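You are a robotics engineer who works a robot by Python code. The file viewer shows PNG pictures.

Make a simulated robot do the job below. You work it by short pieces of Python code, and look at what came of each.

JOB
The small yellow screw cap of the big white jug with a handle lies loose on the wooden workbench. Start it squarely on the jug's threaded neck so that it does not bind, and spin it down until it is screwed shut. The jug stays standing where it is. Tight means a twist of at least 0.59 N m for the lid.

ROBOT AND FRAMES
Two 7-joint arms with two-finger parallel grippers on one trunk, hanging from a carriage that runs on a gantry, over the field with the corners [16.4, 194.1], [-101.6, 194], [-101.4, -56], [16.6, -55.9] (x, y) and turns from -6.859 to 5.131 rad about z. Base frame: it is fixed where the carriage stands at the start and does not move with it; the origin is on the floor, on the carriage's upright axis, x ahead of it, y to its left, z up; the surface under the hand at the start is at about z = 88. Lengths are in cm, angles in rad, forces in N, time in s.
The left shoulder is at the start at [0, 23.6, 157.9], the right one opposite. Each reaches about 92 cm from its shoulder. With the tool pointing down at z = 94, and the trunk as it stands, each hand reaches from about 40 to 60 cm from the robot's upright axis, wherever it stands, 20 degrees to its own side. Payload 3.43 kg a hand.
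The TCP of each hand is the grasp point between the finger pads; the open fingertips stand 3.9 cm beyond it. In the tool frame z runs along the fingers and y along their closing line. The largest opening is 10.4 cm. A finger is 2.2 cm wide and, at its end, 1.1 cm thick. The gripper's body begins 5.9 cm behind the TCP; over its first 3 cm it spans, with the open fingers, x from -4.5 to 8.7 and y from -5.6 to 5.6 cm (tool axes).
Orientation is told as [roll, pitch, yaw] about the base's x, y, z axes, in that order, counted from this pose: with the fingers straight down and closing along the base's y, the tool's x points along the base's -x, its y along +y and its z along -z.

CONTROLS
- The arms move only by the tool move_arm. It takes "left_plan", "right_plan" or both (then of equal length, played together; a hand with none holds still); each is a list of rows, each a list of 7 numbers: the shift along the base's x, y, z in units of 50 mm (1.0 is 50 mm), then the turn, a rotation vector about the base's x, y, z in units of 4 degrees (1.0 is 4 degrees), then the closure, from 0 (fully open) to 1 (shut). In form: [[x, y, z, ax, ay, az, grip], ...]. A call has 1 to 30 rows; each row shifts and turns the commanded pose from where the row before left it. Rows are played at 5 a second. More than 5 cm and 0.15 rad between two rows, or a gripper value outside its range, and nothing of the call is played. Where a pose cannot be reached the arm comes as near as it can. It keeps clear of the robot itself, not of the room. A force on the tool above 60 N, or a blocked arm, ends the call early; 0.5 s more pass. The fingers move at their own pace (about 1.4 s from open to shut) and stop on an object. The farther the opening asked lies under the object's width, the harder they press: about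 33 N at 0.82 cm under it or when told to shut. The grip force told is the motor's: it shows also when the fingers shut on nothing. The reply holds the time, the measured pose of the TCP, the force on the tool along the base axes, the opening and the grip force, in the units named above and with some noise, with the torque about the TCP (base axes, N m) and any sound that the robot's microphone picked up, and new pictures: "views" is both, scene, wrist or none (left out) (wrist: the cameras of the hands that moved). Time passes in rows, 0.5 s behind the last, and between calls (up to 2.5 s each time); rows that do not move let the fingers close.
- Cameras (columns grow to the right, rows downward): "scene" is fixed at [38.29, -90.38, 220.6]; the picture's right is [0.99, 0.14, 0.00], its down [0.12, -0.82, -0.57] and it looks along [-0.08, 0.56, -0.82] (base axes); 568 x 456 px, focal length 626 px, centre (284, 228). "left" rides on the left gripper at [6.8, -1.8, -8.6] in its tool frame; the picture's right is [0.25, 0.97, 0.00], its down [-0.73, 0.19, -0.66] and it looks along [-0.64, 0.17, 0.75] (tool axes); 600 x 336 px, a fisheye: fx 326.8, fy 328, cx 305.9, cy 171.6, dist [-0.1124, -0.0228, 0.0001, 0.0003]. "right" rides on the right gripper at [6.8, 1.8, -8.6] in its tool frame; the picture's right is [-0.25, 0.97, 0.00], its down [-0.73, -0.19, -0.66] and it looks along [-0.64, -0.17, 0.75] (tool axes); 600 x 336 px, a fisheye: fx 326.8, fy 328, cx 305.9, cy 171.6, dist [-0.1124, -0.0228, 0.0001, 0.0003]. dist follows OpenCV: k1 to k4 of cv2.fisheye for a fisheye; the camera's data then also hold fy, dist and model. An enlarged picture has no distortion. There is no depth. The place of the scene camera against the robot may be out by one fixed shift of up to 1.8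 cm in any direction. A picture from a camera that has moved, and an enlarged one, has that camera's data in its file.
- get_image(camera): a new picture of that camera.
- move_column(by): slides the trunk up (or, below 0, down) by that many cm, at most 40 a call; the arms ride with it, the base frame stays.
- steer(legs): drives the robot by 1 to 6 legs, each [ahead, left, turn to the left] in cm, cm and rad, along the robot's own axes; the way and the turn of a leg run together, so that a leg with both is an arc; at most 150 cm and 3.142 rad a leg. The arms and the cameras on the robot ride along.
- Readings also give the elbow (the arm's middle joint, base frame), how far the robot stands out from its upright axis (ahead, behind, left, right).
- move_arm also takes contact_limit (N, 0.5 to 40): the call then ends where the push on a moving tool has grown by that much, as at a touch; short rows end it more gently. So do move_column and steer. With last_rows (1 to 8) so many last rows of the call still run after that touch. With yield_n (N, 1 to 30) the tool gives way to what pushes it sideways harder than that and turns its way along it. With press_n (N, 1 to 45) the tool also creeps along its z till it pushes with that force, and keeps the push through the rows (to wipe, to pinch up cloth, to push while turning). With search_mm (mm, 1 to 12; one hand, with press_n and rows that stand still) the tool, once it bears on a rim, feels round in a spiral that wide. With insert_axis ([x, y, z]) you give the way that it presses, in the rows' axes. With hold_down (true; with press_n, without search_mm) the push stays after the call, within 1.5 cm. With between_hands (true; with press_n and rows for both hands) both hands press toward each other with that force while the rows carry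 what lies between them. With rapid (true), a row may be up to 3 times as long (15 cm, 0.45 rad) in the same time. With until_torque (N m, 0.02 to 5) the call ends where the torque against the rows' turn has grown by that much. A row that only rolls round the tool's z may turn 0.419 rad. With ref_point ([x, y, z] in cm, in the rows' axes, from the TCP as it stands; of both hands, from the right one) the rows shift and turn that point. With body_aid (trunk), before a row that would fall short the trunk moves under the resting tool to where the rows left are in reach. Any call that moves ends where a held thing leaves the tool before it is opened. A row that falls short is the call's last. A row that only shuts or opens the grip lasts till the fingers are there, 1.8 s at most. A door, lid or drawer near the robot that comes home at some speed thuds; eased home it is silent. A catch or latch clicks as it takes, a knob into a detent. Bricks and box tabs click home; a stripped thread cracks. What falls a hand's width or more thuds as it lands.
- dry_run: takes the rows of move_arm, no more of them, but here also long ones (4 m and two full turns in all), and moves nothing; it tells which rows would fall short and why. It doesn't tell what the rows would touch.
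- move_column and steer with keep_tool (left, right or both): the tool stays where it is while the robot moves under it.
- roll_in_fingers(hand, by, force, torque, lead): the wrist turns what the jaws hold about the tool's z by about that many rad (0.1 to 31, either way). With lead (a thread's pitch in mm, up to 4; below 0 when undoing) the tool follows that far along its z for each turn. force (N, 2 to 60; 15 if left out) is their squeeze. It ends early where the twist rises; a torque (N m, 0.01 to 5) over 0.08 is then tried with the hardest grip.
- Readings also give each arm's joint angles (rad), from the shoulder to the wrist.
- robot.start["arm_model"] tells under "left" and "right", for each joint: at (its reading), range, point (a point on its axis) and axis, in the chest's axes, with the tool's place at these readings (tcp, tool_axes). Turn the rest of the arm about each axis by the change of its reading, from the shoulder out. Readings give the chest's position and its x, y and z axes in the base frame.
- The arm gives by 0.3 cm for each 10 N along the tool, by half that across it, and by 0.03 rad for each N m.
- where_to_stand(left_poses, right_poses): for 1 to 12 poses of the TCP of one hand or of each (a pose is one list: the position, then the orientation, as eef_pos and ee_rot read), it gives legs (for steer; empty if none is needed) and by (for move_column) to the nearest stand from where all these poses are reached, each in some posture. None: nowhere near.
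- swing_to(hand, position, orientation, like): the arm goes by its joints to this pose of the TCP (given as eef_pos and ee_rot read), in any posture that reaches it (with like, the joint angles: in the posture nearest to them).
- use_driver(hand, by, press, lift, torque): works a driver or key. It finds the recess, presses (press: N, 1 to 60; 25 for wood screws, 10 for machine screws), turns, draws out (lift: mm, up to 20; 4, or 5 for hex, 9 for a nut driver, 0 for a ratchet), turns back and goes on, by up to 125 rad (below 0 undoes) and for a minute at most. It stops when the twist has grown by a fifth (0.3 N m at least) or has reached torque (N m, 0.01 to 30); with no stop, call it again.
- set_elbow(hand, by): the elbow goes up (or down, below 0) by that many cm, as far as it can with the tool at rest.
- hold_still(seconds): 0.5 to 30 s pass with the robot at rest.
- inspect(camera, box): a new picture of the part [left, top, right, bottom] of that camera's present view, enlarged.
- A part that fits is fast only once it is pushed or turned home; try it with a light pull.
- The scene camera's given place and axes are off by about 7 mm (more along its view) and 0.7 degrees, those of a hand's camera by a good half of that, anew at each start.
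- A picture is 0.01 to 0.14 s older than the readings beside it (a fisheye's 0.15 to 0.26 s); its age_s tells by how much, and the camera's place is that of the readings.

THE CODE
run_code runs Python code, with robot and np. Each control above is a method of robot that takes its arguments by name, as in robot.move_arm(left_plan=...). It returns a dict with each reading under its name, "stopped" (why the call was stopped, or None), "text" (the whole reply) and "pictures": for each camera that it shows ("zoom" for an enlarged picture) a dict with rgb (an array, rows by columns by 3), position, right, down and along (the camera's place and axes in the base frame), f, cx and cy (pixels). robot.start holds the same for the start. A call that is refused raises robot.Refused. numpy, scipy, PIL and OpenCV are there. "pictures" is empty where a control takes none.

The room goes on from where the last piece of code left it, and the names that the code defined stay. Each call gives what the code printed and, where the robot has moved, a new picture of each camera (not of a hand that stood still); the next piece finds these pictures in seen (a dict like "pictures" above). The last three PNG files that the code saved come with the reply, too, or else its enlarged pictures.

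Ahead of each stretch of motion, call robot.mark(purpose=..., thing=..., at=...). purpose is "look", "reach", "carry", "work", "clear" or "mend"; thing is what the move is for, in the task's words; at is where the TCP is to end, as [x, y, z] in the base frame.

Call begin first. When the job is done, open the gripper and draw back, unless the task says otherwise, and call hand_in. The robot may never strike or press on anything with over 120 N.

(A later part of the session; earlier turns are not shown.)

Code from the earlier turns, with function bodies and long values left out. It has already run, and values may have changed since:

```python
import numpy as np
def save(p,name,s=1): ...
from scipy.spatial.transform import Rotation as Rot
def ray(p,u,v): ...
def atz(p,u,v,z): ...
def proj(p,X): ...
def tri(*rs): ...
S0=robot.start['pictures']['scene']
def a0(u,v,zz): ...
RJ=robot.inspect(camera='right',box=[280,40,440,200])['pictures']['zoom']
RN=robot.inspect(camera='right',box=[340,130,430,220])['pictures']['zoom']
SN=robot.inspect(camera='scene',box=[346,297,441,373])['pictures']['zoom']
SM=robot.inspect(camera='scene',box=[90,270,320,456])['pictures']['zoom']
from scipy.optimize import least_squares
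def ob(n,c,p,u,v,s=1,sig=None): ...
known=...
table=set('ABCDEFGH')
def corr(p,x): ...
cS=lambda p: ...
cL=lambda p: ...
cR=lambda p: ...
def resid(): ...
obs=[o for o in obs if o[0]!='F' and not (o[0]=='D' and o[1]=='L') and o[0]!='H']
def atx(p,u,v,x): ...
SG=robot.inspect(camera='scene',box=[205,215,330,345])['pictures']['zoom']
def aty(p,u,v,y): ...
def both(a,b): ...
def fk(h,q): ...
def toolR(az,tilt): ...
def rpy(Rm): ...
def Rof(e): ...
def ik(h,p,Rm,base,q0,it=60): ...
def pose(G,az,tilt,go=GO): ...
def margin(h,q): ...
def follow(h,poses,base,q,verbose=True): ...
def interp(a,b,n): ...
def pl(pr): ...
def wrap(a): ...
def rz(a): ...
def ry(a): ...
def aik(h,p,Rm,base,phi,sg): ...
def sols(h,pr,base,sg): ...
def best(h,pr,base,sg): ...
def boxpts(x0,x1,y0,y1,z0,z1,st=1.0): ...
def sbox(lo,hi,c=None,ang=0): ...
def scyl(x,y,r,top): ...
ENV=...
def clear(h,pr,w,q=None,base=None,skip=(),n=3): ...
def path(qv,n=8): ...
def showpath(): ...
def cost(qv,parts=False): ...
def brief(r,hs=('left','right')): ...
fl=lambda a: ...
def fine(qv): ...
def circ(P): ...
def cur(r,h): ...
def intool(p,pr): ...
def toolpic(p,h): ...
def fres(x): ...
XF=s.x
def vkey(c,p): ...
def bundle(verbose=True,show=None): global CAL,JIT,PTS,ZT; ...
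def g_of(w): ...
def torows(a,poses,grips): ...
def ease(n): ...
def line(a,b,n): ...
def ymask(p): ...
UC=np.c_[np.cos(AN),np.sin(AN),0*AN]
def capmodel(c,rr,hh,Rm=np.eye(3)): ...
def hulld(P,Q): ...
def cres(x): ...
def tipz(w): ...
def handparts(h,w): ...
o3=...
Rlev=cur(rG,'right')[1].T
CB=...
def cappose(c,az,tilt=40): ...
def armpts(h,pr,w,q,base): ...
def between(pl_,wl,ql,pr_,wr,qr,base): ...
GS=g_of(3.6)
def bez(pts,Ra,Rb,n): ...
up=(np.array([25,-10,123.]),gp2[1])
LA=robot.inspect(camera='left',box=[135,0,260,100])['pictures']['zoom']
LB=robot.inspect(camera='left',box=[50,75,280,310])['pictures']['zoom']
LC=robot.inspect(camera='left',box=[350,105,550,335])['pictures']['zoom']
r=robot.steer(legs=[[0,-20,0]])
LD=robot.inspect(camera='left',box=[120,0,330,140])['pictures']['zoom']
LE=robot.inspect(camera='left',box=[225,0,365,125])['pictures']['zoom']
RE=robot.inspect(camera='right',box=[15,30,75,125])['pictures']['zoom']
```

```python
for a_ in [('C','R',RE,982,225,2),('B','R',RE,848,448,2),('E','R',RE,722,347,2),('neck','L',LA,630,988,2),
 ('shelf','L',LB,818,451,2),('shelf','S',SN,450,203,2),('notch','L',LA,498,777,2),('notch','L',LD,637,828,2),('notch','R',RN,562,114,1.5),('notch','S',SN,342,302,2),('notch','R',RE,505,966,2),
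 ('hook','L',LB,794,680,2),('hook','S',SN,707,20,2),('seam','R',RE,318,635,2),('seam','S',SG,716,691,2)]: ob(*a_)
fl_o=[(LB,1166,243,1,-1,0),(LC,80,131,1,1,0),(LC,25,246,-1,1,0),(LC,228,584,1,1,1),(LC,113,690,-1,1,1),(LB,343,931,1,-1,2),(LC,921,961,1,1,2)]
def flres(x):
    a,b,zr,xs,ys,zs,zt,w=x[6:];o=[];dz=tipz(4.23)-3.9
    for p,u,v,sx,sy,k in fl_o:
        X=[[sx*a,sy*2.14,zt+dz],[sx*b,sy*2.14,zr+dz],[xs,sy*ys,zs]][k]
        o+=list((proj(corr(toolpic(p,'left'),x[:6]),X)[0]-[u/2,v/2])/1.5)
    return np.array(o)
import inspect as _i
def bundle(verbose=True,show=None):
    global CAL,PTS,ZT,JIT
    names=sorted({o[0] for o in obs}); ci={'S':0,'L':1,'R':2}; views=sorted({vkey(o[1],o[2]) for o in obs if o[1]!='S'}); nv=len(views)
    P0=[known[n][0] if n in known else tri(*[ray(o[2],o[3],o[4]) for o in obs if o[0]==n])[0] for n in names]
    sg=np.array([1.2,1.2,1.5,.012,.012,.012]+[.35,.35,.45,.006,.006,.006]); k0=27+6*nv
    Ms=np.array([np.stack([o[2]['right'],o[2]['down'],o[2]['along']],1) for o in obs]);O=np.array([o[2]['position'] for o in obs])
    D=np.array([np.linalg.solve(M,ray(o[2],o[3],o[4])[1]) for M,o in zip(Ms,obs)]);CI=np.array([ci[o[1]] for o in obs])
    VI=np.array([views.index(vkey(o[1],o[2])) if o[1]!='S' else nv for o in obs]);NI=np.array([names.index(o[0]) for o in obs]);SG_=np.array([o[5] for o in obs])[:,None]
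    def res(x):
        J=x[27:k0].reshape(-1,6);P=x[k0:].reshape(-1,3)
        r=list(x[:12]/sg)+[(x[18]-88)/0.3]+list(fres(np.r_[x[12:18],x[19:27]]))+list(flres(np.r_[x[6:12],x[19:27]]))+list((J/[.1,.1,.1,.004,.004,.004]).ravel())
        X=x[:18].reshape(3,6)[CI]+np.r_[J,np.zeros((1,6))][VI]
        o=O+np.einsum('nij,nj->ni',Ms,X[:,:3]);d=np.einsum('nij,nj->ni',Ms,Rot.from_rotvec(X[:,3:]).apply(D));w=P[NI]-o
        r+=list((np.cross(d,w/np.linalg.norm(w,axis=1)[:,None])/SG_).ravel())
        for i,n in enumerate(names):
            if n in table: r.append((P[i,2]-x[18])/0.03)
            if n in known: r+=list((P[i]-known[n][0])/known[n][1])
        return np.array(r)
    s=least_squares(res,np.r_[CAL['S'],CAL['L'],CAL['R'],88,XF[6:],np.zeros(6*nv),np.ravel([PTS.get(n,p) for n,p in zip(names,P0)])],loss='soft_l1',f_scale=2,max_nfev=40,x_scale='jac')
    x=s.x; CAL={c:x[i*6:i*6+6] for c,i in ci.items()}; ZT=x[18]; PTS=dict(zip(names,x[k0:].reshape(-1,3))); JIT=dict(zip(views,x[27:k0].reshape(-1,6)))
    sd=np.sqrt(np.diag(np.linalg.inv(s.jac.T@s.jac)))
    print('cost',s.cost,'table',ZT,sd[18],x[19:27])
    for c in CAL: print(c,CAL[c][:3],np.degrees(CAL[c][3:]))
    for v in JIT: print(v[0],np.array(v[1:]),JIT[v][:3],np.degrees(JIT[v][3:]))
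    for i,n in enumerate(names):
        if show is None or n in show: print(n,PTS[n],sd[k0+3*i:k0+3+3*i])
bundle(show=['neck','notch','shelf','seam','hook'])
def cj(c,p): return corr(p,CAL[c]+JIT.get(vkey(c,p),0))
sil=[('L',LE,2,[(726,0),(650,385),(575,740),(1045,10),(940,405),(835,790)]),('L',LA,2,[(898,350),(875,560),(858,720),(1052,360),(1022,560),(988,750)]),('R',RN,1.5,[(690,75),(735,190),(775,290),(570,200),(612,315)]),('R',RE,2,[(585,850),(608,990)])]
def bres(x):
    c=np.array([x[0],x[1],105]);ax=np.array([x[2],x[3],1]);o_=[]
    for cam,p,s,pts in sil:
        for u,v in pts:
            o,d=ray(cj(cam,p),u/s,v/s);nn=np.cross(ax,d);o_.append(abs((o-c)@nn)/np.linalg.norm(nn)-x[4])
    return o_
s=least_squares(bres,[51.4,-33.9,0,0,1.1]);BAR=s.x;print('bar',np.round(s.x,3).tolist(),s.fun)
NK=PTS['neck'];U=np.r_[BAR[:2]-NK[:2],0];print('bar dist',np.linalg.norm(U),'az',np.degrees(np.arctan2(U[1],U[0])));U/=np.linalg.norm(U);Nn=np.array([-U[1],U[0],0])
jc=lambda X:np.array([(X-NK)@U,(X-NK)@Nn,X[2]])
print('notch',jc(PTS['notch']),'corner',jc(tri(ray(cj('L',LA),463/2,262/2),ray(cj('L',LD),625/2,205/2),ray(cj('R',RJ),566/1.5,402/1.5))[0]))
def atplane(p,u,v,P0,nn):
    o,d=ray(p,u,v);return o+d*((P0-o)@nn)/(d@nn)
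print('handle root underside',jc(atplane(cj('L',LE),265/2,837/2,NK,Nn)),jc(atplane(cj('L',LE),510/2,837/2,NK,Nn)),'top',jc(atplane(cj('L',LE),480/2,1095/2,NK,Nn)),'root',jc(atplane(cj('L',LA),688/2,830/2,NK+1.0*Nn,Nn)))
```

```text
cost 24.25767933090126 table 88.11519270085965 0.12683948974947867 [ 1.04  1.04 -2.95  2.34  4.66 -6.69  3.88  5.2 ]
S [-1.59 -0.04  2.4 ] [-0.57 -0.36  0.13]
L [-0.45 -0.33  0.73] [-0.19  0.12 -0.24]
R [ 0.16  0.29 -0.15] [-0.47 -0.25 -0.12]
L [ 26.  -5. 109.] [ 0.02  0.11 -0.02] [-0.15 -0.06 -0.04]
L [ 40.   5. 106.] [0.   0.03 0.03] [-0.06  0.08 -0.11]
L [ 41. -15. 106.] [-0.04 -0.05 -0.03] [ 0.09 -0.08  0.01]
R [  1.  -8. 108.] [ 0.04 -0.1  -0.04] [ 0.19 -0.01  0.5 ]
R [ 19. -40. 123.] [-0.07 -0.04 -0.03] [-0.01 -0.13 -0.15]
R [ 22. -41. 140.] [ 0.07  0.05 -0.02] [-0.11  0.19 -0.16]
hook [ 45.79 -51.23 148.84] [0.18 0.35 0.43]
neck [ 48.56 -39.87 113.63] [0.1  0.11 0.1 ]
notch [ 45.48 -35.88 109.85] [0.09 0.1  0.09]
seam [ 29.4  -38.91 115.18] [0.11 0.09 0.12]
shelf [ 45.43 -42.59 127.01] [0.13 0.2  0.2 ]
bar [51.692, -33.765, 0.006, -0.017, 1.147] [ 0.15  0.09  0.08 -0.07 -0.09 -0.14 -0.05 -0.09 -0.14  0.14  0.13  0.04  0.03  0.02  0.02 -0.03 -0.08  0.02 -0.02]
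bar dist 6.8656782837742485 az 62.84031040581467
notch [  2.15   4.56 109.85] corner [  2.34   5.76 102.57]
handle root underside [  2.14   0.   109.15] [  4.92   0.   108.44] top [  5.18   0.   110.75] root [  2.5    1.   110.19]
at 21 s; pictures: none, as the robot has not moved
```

```python
B1=[*r['chest position'],0.002]
ENV['shelf']=sbox([45.3,-42.9,126.8],[56,13,133]);ENV['peg']=sbox([55.0,-61,116.5],[60,60,200]);ENV['hooks']=sbox([45,-54.5,145.5],[56,-50.5,151])
ENV['jug']=sbox([-8.7,-6,88],[2.5,6,109],NK[:2],np.radians(63));ENV['juglow']=sbox([-8.7,-6,88],[8,6,102.3],NK[:2],np.radians(63))
HG=np.array([51.76,-33.73,105.3]);AZL,TLL=116,16
la=cur(r,'left');ra=cur(r,'right')
lnear=pose(HG,AZL,TLL,4.8);lg=pose(HG,AZL,TLL,1.0)
AZ1=252
rpre=cappose([42.8,-39.3,115.8],AZ1)
n=13
pl_=line(la,lnear,n);ps=bez([ra[0],[35,-37,122.5],rpre[0]],ra[1],rpre[1],n)
chk=[]
for p,l in zip(ps,pl_):
    q=best('right',p,B1,-1);ql=best('left',l,B1,-1)
    chk.append((margin('right',q),between(l,4.2,ql,p,4.8,q,B1),clear('left',l,4.2,ql,B1,n=1)[0][0],clear('right',p,4.8,q,B1,n=1)[0][0]))
chk=np.min(chk,0);print(chk,clear('right',rpre,4.8,q,B1),clear('left',lg,4.2,n=5))
rw=torows(ra,ps,GS);lw=torows(la,pl_,g_of(4.2));d=robot.dry_run(right_plan=rw,left_plan=lw);print(d['text'])
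if chk[1]>3.5 and chk[2]>1 and chk[3]>2 and 'every row' in d['text']:
    robot.mark(purpose='carry',thing='yellow screw cap',at=fl(rpre[0]))
    r=robot.move_arm(right_plan=rw,left_plan=lw);brief(r);print(lnear[0],rpy(lnear[1]),rpre[0],rpy(rpre[1]))
    LF=robot.inspect(camera='left',box=[225,0,415,170])['pictures']['zoom'];save(LF,'a.png',2)
    u,v=proj(cR(robot.get_image(camera='right')['pictures']['right']),NK)[0];print(u,v)
    RF=robot.inspect(camera='right',box=[int(u-65),max(0,int(v-50)),int(u+65),int(v+50)])['pictures']['zoom'];save(RF,'b.png',2);rC=r
```

```text
[ 0.21 12.    2.5   1.9 ] [(2.0, 'box', 'shelf'), (2.9, 'body', 'shelf'), (4.2, 'finger', 'shelf')] [(0.7, 'finger', 'jug'), (1.5, 'finger', 'juglow'), (1.8, 'finger', 'wall'), (2.8, 'body', 'wall'), (3.1, 'body', 'juglow')]
every row is in reach
at 21 s; pictures: scene
```

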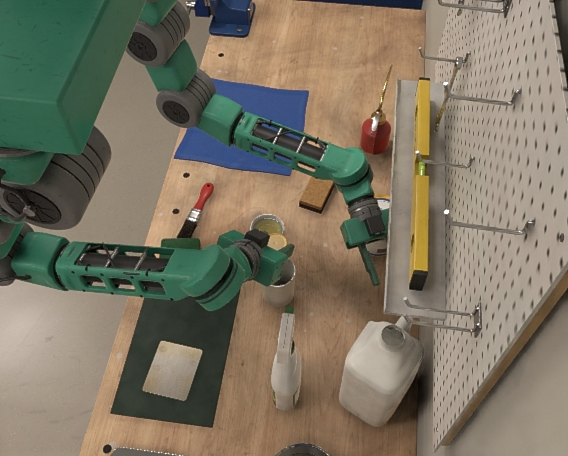

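```python
rpre=cappose([42.5,-40.8,115.5],AZ1)
ps=bez([ra[0],[34,-38.5,122.5],rpre[0]],ra[1],rpre[1],n)
chk=[]
for p,l in zip(ps,pl_):
    q=best('right',p,B1,-1);ql=best('left',l,B1,-1)
    chk.append((margin('right',q),between(l,4.2,ql,p,4.8,q,B1),clear('left',l,4.2,ql,B1,n=1)[0][0],clear('right',p,4.8,q,B1,n=1)[0][0]))
chk=np.min(chk,0);print(chk)
rw=torows(ra,ps,GS);d=robot.dry_run(right_plan=rw,left_plan=lw);print(d['text'])
if chk[1]>3.5 and chk[2]>1 and chk[3]>2.4 and 'every row' in d['text']:
    robot.mark(purpose='carry',thing='yellow screw cap',at=fl(rpre[0]))
    r=robot.move_arm(right_plan=rw,left_plan=lw);brief(r);print(lnear[0],rpy(lnear[1]),rpre[0],rpy(rpre[1]))
    LF=robot.inspect(camera='left',box=[225,0,415,170])['pictures']['zoom'];save(LF,'a.png',2)
    u,v=proj(cR(robot.get_image(camera='right')['pictures']['right']),NK)[0];print(u,v)
    RF=robot.inspect(camera='right',box=[int(u-65),max(0,int(v-50)),int(u+65),int(v+50)])['pictures']['zoom'];save(RF,'b.png',2);rC=r
```

```text
[ 0.21 12.6   2.5   3.  ]
every row is in reach
t 23.7 stopped None chest [-0.02, -20.01, 157.83]
  left pos [49.79, -29.41, 106.67] rot [-0.015, -1.286, -1.103] F [-0.5, -1.0, -0.8] T [0.0, 0.02, 0.0] w 4.23 0.1 q [-0.34, 0.103, 0.059, 1.136, 1.67, -0.867, -1.435]
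  right pos [41.95, -42.39, 118.6] rot [0.005, -0.87, 1.253] F [-0.1, -1.0, 0.1] T [0.0, 0.0, 0.01] w 4.76 33.3 q [0.368, -0.29, 0.478, 1.62, 1.669, -2.203, -0.644]
[ 49.74 -29.58 106.62] [ 0.   -1.29 -1.12] [ 42.03 -42.25 118.5 ] [ 0.   -0.87  1.26]
202.12134488252994 86.72534696410814
at 24 s; pictures: scene, right, left, a.png, b.png
```

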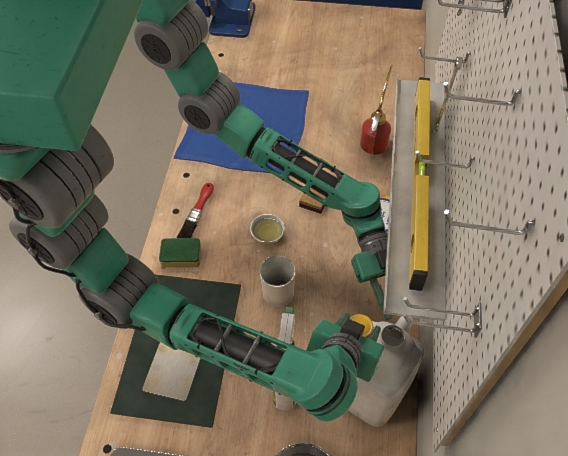

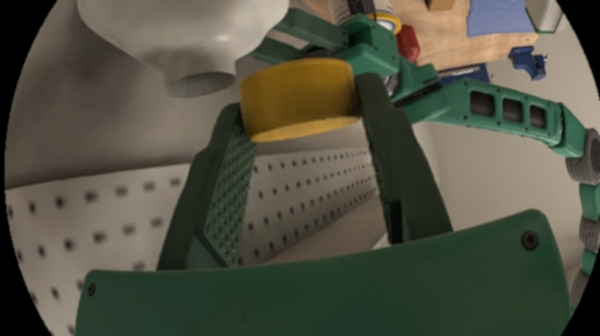

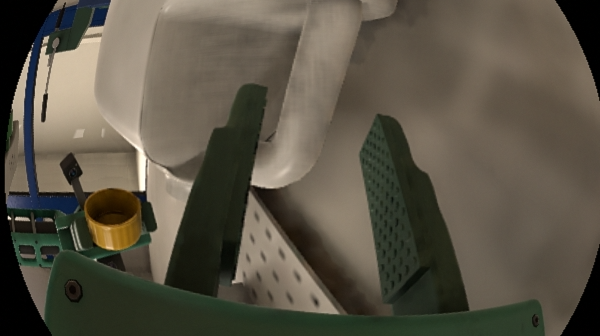

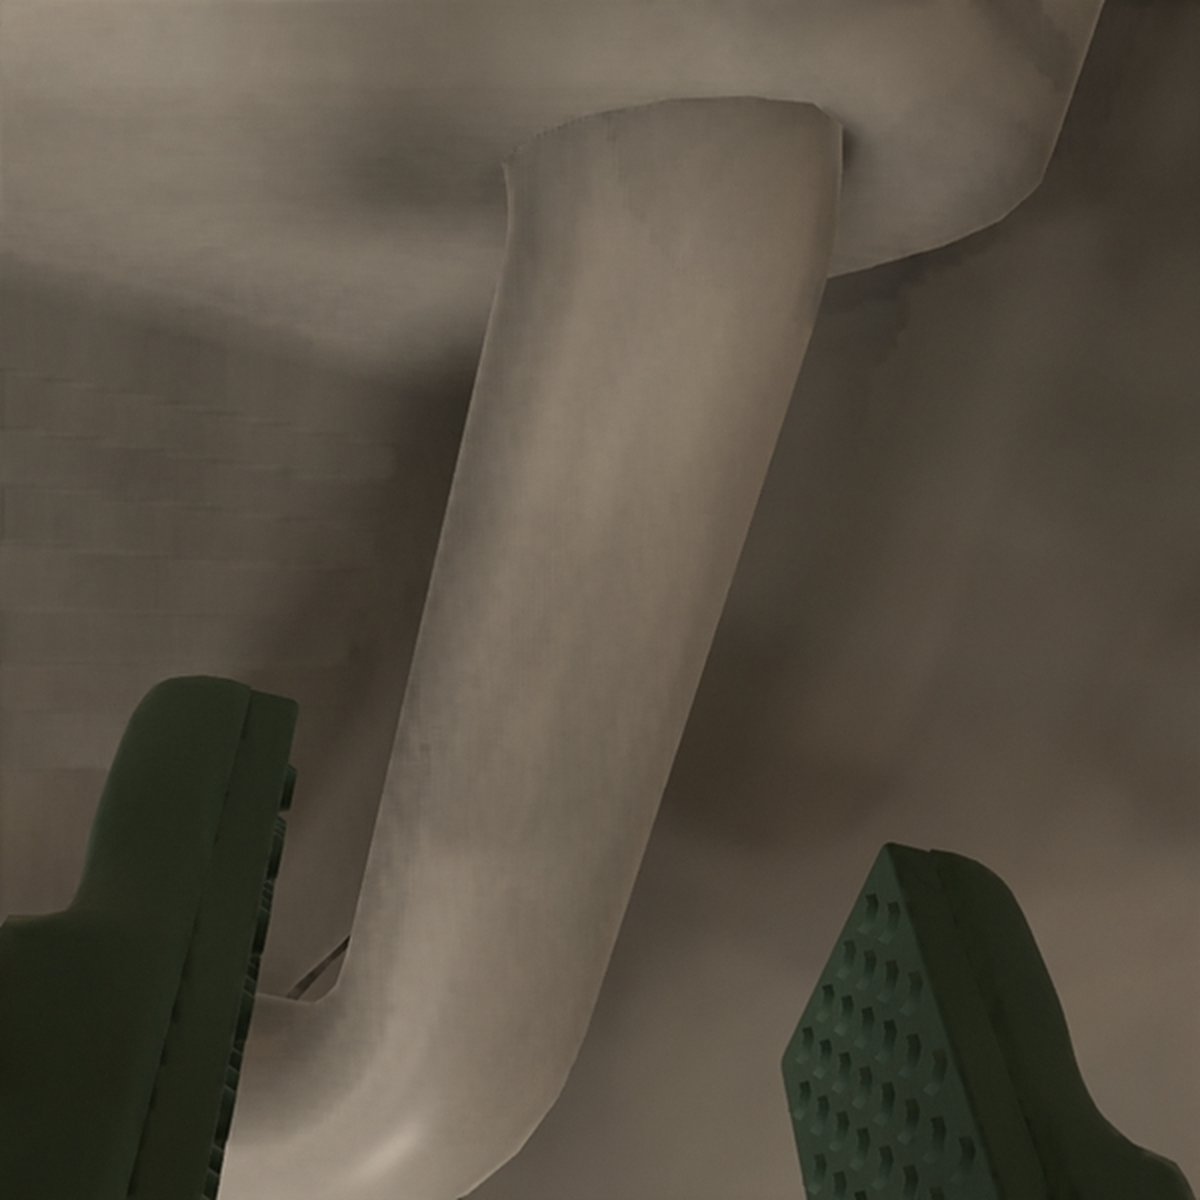

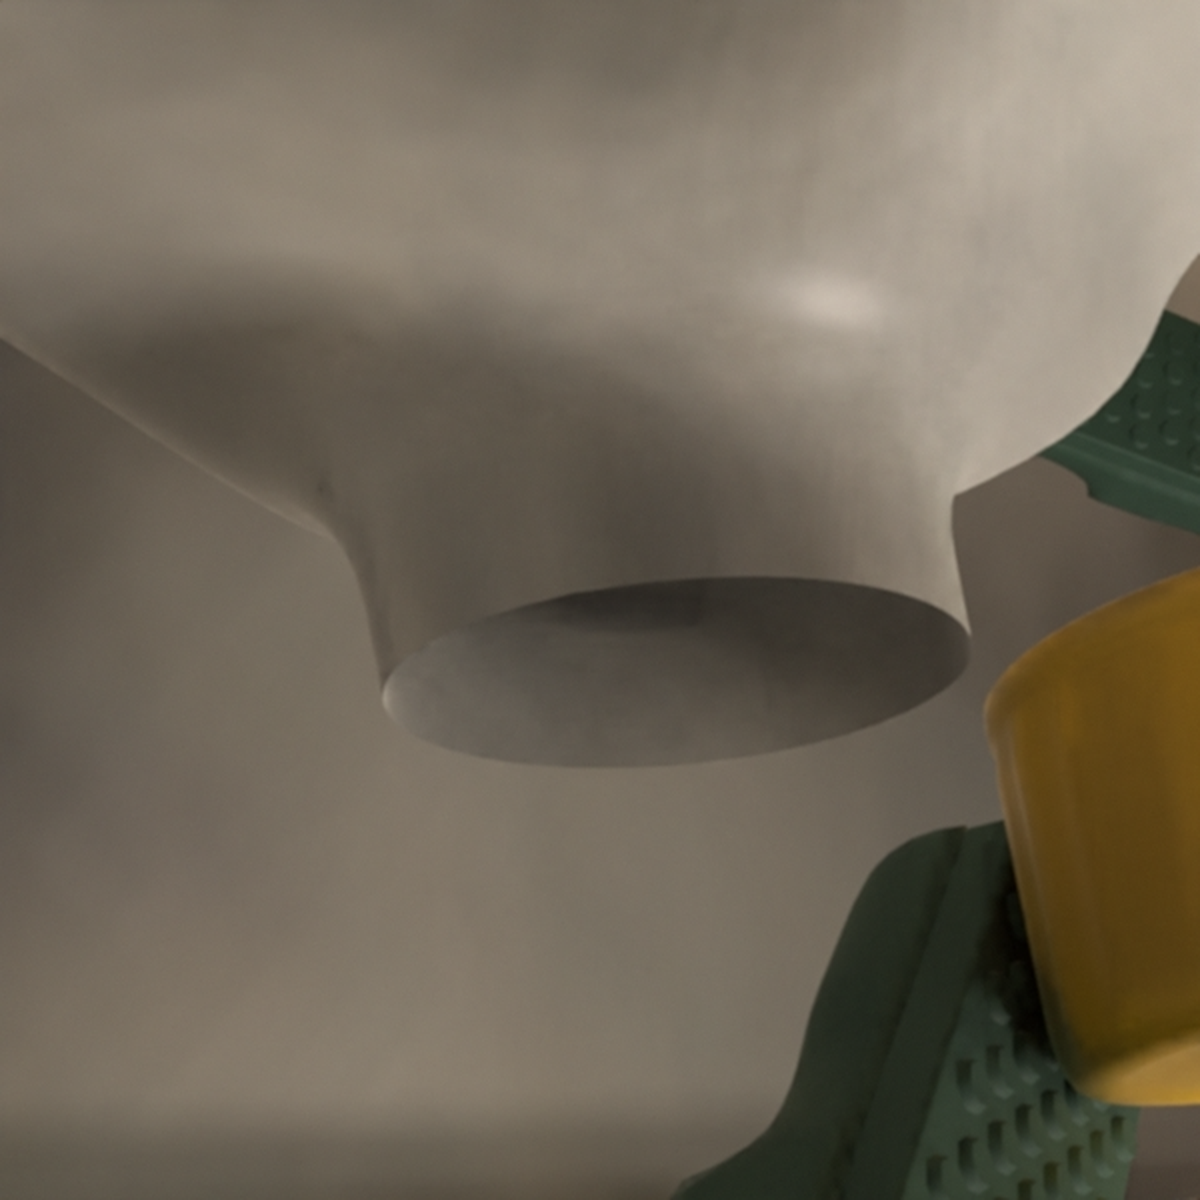

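```python
TF=cL(toolpic(LF,'left'));lc=cur(rC,'left');upL=lc[1].T@[0,0,1]
pts=[(470,410),(425,610),(390,770),(355,920),(790,395),(728,595),(665,790),(610,965)]
def b2(x,rad):
    o_=[]
    for u,v in pts:
        o,d=ray(TF,u/2,v/2);nn=np.cross(upL+[0,x[2],0],d);o_.append(abs((o-[0,x[0],x[1]])@nn)/np.linalg.norm(nn)-rad)
    return o_
for rad in (1.12,1.15,1.18,1.21):
    s=least_squares(b2,[0,4.8,0],args=(rad,));print(rad,s.x,np.std(s.fun),lc[1]@[0,s.x[0],s.x[1]]+lc[0])
rimF=np.array([(382,698),(400,664),(460,628),(560,596),(660,581),(750,576),(850,583),(930,603),(965,628),(970,655),(940,692),(860,731),(760,756),(620,768),(500,760),(420,738)])/2
rimS=np.array([(422,450),(445,385),(500,344),(555,334),(620,350),(675,395),(703,470),(690,530),(640,575),(580,590),(510,578),(450,530)])/2
rimN=np.array([(148,560),(175,495),(240,450),(330,429),(410,441),(460,472),(485,535),(462,595),(400,645),(300,670),(220,655),(165,615)])/1.5
def rimres(p,o,c,rr): return hulld(proj(p,UC*rr+c),o)/p['f']*1000
s=least_squares(lambda x:np.r_[rimres(cj('S',SN),rimS,x[:3],x[3])*3,rimres(cj('R',RN),rimN,x[:3],x[3])],np.r_[NK,2.12]);print(s.x,np.std(s.fun));RNK=s.x[3]
for rr in (2.08,2.1,2.12,2.14):
    s=least_squares(lambda x:rimres(cR(RF),rimF,x,rr),NK);print(rr,s.x,np.std(s.fun))
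```

```text
1.12 [-0.22  4.61 -0.01] 0.017797991775892936 [ 51.52 -33.48 105.38]
1.15 [-0.17  4.99 -0.01] 0.01827472370127796 [ 51.73 -33.79 105.27]
1.18 [-0.11  5.38 -0.01] 0.01875145562420073 [ 51.94 -34.1  105.16]
1.21 [-0.06  5.76 -0.01] 0.01922818754934122 [ 52.15 -34.41 105.05]
[ 48.6  -39.89 113.65   2.1 ] 0.45241646154389303
2.08 [ 48.5  -40.09 113.64] 0.36938497296451095
2.1 [ 48.62 -39.97 113.58] 0.36938497274651116
2.12 [ 48.73 -39.85 113.53] 0.3693849729284614
2.14 [ 48.84 -39.73 113.48] 0.3693849732581421
at 24 s; pictures: none, as the robot has not moved
```

```python
lg=(lc[0]+lc[1]@[0,-0.17,3.9],lc[1])
robot.mark(purpose='reach',thing='handle of the big white jug',at=fl(lg[0]))
r=robot.move_arm(left_plan=torows(lc,line(lc,lg,8),g_of(4.2)),contact_limit=3);brief(r,['left'])
if r['stopped'] is None:
    GL=g_of(1.2)
    r=robot.move_arm(left_plan=[[0,0,0,0,0,0,GL]]);brief(r)
    RG_=robot.inspect(camera='right',box=[137,36,267,136])['pictures']['zoom'];save(RG_,'a.png',2)
    LG=robot.inspect(camera='left',box=[20,170,150,280])['pictures']['zoom'];save(LG,'b.png',2);rD=r
```

```text
t 26.1 stopped None chest [-0.02, -20.01, 157.83]
  left pos [51.36, -32.95, 105.6] rot [-0.013, -1.284, -1.104] F [0.5, -0.5, -0.6] T [-0.01, -0.01, 0.02] w 4.23 0.1 q [-0.401, 0.244, 0.01, 0.984, 1.73, -0.792, -1.539]
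t 27.3 stopped None chest [-0.02, -20.02, 157.83]
  left pos [51.34, -33.0, 105.59] rot [-0.006, -1.288, -1.112] F [-0.9, -1.4, 0.5] T [0.17, 0.12, -0.03] w 2.45 32.9 q [-0.401, 0.246, 0.009, 0.983, 1.74, -0.792, -1.552]
  right pos [41.94, -42.39, 118.62] rot [0.005, -0.87, 1.253] F [0.2, -0.3, 0.0] T [0.04, 0.0, -0.02] w 4.76 33.4 q [0.368, -0.291, 0.478, 1.62, 1.669, -2.203, -0.642]
at 27 s; pictures: scene, left, a.png, b.png
```

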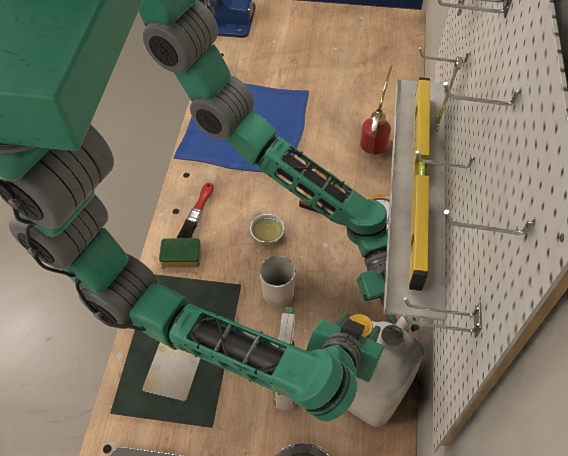

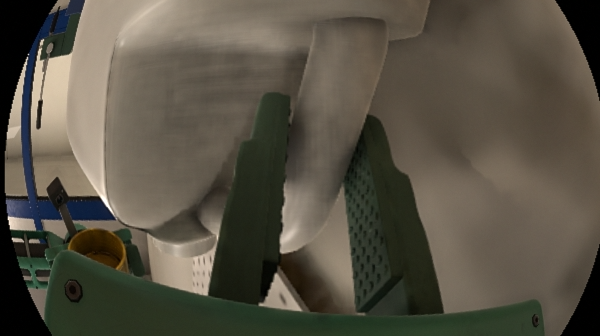

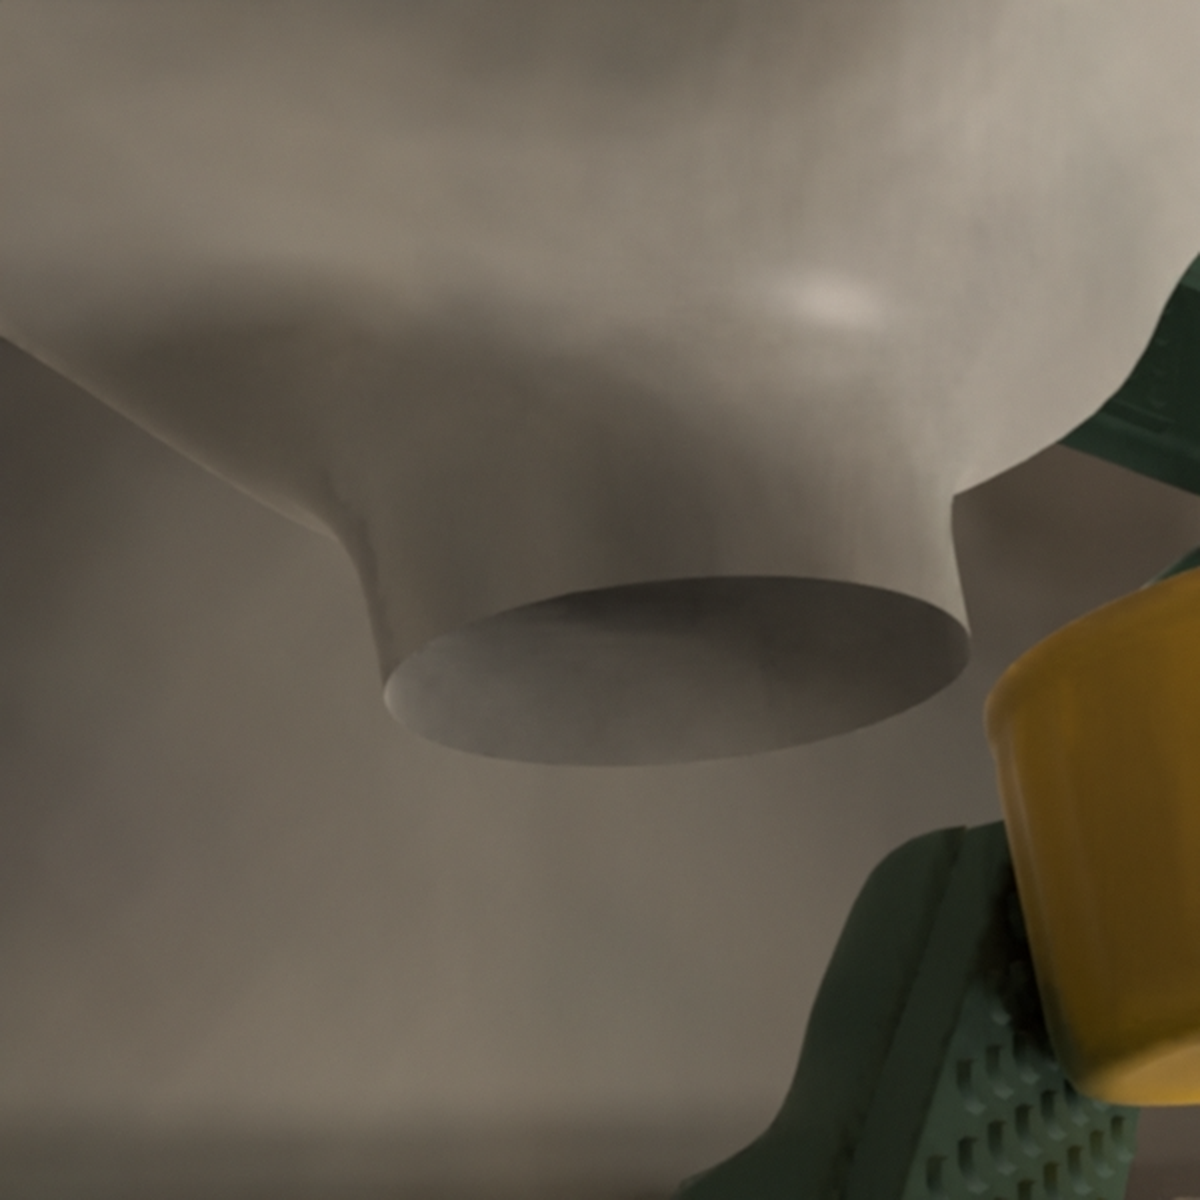

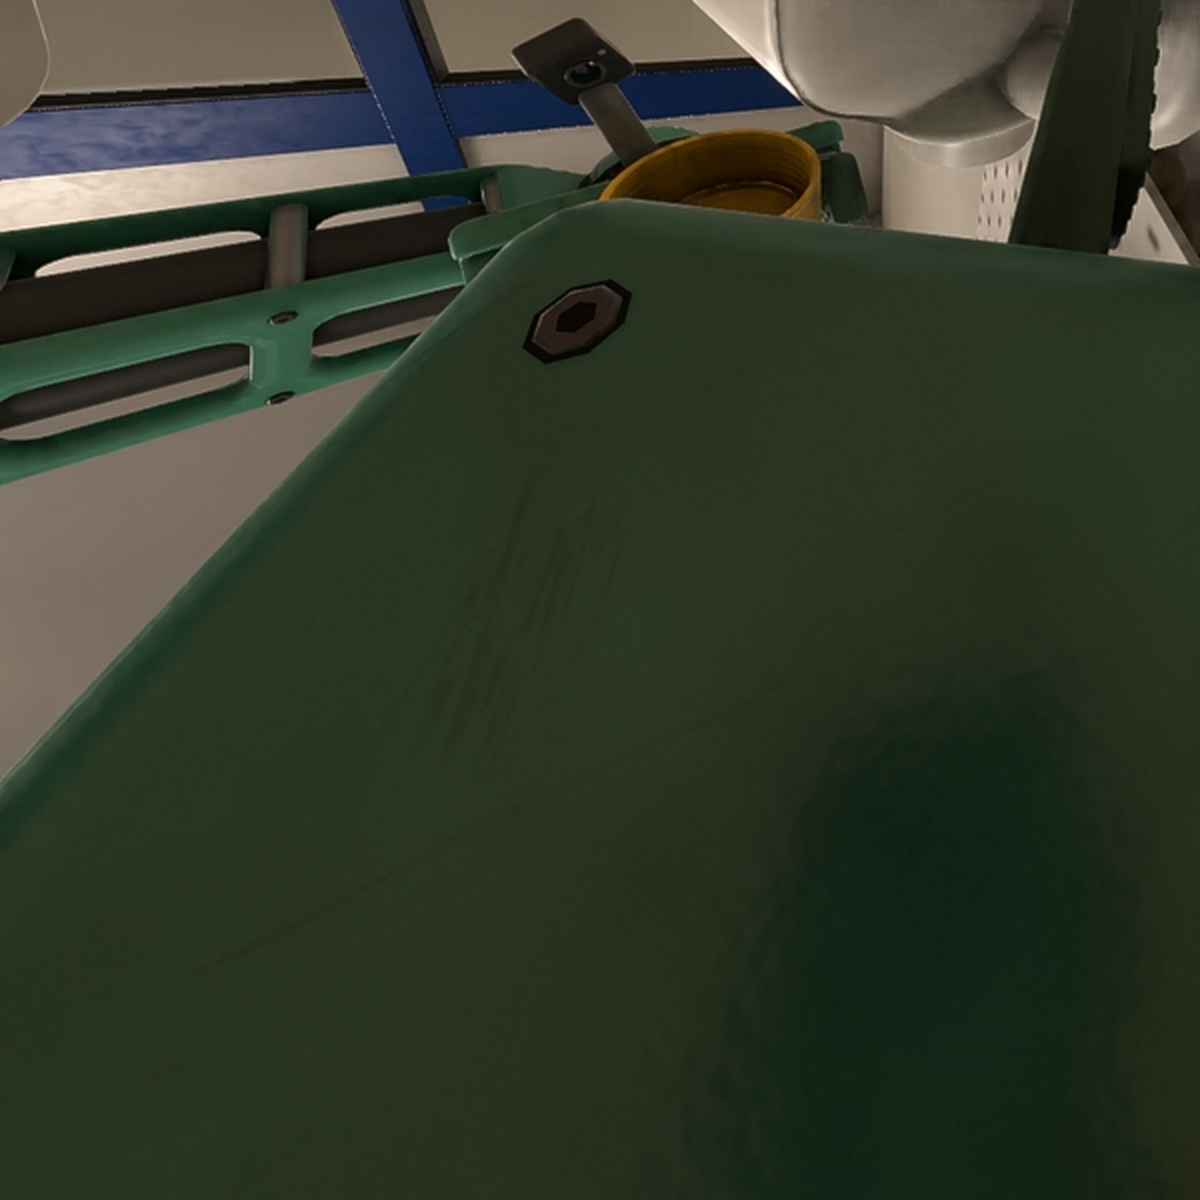

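```python
SP=robot.inspect(camera='scene',box=[330,292,425,368])['pictures']['zoom'];save(SP,'a.png',2)
LH_=robot.inspect(camera='left',box=[62,215,222,275])['pictures']['zoom'];save(LH_,'b.png',2)
RH=robot.inspect(camera='right',box=[225,40,380,170])['pictures']['zoom'];save(RH,'c.png',1.5)
```

```text
at 27 s; pictures: a.png, b.png, c.png
```

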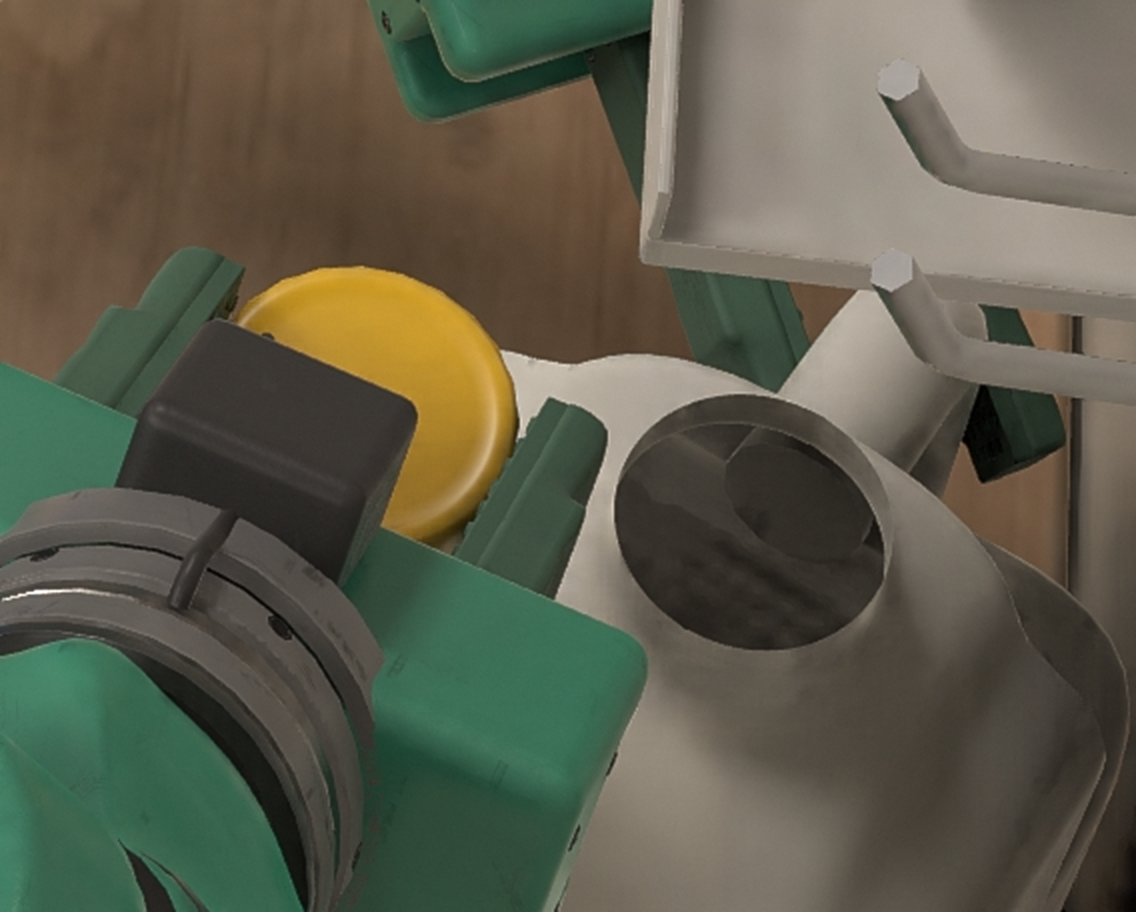

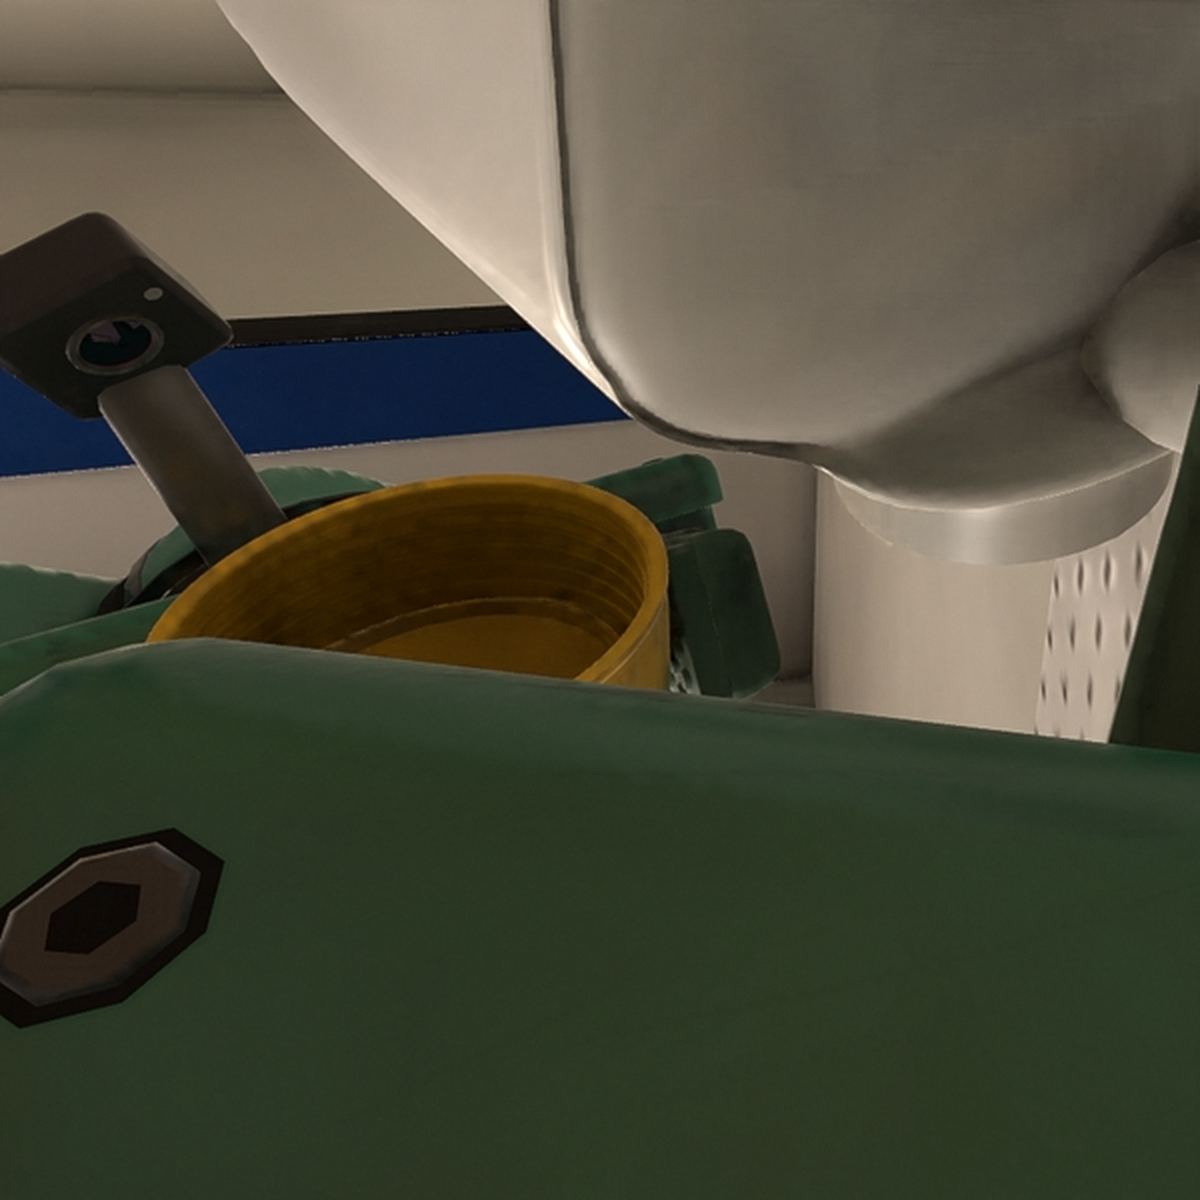

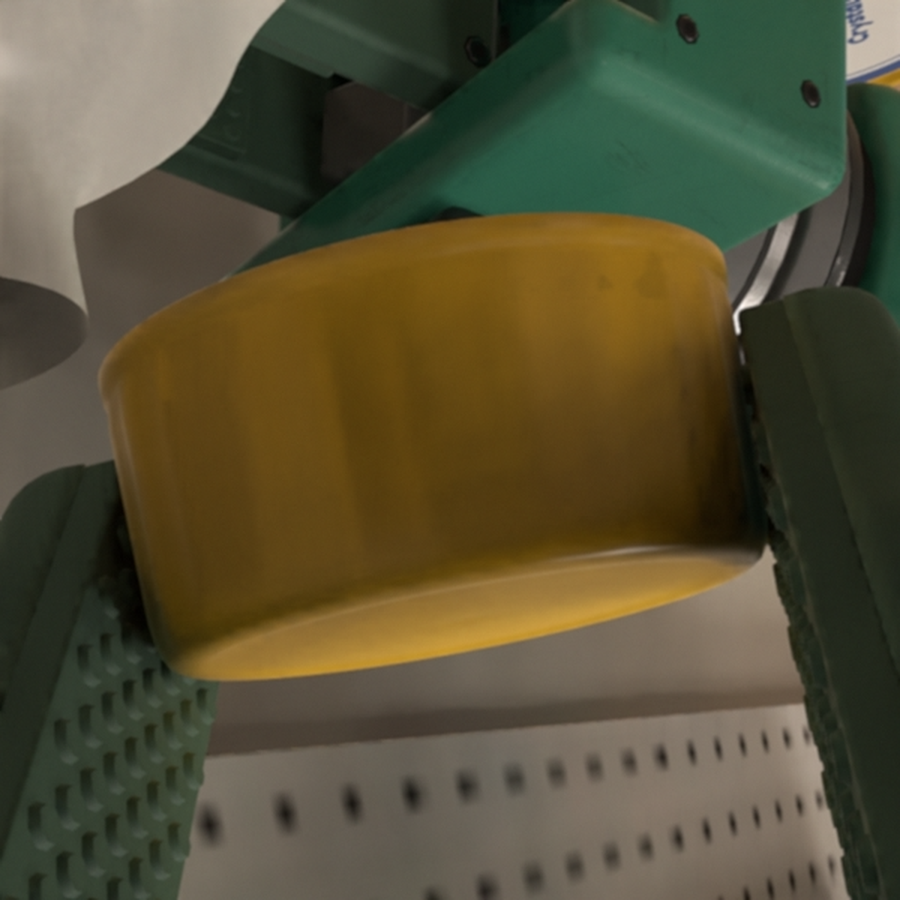

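```python
capS=np.array([(240,310),(275,283),(320,268),(362,266),(420,282),(470,315),(505,362),(518,415),(430,545),(400,537)])/2
rimP=np.array([(614,510),(637,445),(692,404),(747,394),(812,410),(867,455),(895,530),(882,590),(832,635),(772,650),(702,638),(642,590)])/2
rc=cur(rD,'right');Rcap=rc[1]@Rlev
print('cap axis',np.degrees(Rcap[:,2]),RH['position'],RG_['position'])
s=least_squares(lambda x:np.r_[hulld(proj(cR(RH),capmodel(x[:3],x[3],x[4],Rcap)),o3)/2,hulld(proj(cS(SP),capmodel(x[:3],x[3],x[4],Rcap)),capS)],[42.5,-40.8,115.5,2.36,2.2]);print('cap',s.x,s.fun);cpos=s.x[:3]
print('in tool',rc[1].T@(cpos-rc[0]),CB)
s=least_squares(lambda x:np.r_[hulld(proj(cR(RG_),UC*x[3]+x[:3]),rimF)/2,hulld(proj(cS(SP),UC*x[3]+x[:3]),rimP)],np.r_[NK,2.1]);print('neck',s.x,s.fun);npos=s.x[:3]
print('offset',npos-cpos)
capL=np.array([(150,635),(200,577),(290,520),(400,485),(500,474),(590,485),(645,520),(668,570)])/2
s=least_squares(lambda x:hulld(proj(cL(LH_),capmodel([x[0],x[1],cpos[2]],2.36,2.2,Rcap)),capL),cpos[:2]);print('L cap',s.x,np.std(s.fun))
inn=np.array([(185,630),(240,572),(330,520),(420,493),(500,485),(580,497),(630,530),(648,575),(625,630),(578,675)])/2
s2=least_squares(lambda x:hulld(proj(cL(LH_),UC*x[0]+[*s.x,cpos[2]]),inn),[2.1]);print('inner r',s2.x)
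s=least_squares(lambda x:hulld(proj(cL(LH_),UC*2.1+[x[0],x[1],npos[2]]),np.array([(838,490),(870,530),(930,557),(1000,565),(1070,555),(1130,530),(1168,485)])/2),npos[:2]);print('L neck',s.x,np.std(s.fun))
```

```text
cap axis [ 0.33 -0.17 57.29] [ 36.76 -52.24 118.87] [ 36.76 -52.24 118.87]
cap [ 42.41 -40.54 115.4    2.27   2.33] [ 10.83   8.09   4.12   0.98   0.36   0.25  -0.36  -0.44   0.07   1.61   1.08   0.18  -1.35  -1.2   -0.98  -0.45  -0.63   4.79  10.41   2.56   1.    -1.
  -2.16  -3.56  -2.93  -0.73   0.91 -16.83 -27.68]
in tool [1.23 0.12 3.53] [1.32 0.   3.1 ]
neck [ 48.65 -39.87 113.57   2.11] [ 1.64  1.11  0.61  0.61  0.21  0.08 -0.3  -0.48 -1.01 -1.34 -0.56  0.12  0.38  0.12  0.03  0.47  0.99  0.41  0.27  0.69  0.6   0.1  -0.58 -0.44 -1.78 -1.71
 -0.08  0.25]
offset [ 6.24  0.67 -1.84]
L cap [ 42.48 -40.79] 0.7416850981148388
inner r [2.11]
L neck [ 48.66 -40.06] 0.4062607379848028
at 27 s; pictures: none, as the robot has not moved
```

```python
capS=capS[:-2]
s=least_squares(lambda x:np.r_[hulld(proj(cR(RH),capmodel(x[:3],x[3],x[4],Rcap)),o3)/2,hulld(proj(cS(SP),capmodel(x[:3],x[3],x[4],Rcap)),capS)],[42.5,-40.8,115.5,2.36,2.2]);print('cap',s.x,s.fun);cpos=s.x[:3]
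print('in tool',rc[1].T@(cpos-rc[0]),CB,'offset',npos-cpos)
s=least_squares(lambda x:hulld(proj(cS(SP),capmodel([x[0],x[1],cpos[2]],2.36,2.2,Rcap)),capS),cpos[:2]);print('S only cap',s.x,s.fun)
s=least_squares(lambda x:hulld(proj(cS(SP),UC*x[2]+[x[0],x[1],npos[2]]),rimP),[*npos[:2],2.1]);print('S only neck',s.x)
s=least_squares(lambda x:hulld(proj(cR(RH),capmodel(x[:3],2.36,2.2,Rcap)),o3),cpos);print('R only cap',s.x)
s=least_squares(lambda x:hulld(proj(cR(RG_),UC*2.105+x),rimF),npos);print('R only neck',s.x)
```

```text
cap [ 42.39 -40.75 115.51   2.39   2.2 ] [ 0.49  0.58  0.62 -0.24  0.11  0.46 -0.01 -0.39 -0.91 -1.55 -1.61 -0.03 -0.29 -0.14 -0.07  0.19 -0.86  0.52  0.75  2.31  2.3   1.56  0.93 -0.58 -1.05 -0.99
 -1.82]
in tool [1.28 0.07 3.3 ] [1.32 0.   3.1 ] offset [ 6.26  0.89 -1.94]
S only cap [ 42.34 -40.7 ] [ 0.53  0.56  0.09 -0.15 -0.88 -0.44  0.69  0.71]
S only neck [ 48.63 -39.84   2.11]
R only cap [ 42.38 -40.83 115.53]
R only neck [ 48.63 -39.94 113.59]
at 27 s; pictures: none, as the robot has not moved
```

```python
CB=np.array([1.3,0.03,3.2])
over=(rc[0]+[6.27,0.88,-1.5],rc[1])
ps=bez([rc[0],rc[0]+[2.5,0,-1.3],over[0]],rc[1],rc[1],12)
print(min(clear('right',p,4.8,best('right',p,B1,-1),B1,n=1)[0] for p in ps),clear('right',over,4.8,n=4))
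robot.mark(purpose='carry',thing='yellow screw cap',at=fl(over[0]-[0,0,1.6]))
r=robot.move_arm(right_plan=torows(rc,ps,GS),contact_limit=4);brief(r);print(over[0])
def shots():
    global SP,RH
    SP=robot.inspect(camera='scene',box=[346,292,441,368])['pictures']['zoom'];save(SP,'a.png',2)
    RH=robot.inspect(camera='right',box=[225,10,380,160])['pictures']['zoom'];save(RH,'b.png',2)
shots();rE=r
```

```text
(1.6, 'box', 'shelf') [(1.6, 'box', 'shelf'), (2.1, 'body', 'peg'), (2.5, 'finger', 'peg'), (3.5, 'body', 'shelf')]
t 29.1 stopped stopped in row 6 (right hand): the force on the tool changed by as much as was asked; the commanded pose now lies on the row's line, as far along as the tool got chest [-0.02, -20.02, 157.83]
  left pos [51.35, -32.98, 105.59] rot [-0.008, -1.292, -1.108] F [0.5, -0.1, -0.9] T [-0.02, -0.05, 0.03] w 2.45 32.5 q [-0.403, 0.244, 0.009, 0.983, 1.742, -0.792, -1.552]
  right pos [43.83, -42.08, 117.63] rot [0.005, -0.87, 1.253] F [-1.9, -0.7, 0.1] T [-0.03, 0.03, 0.02] w 4.76 32.8 q [0.347, -0.227, 0.457, 1.553, 1.634, -2.155, -0.675]
[ 48.21 -41.51 117.12]
at 29 s; pictures: scene, right, a.png, b.png
```

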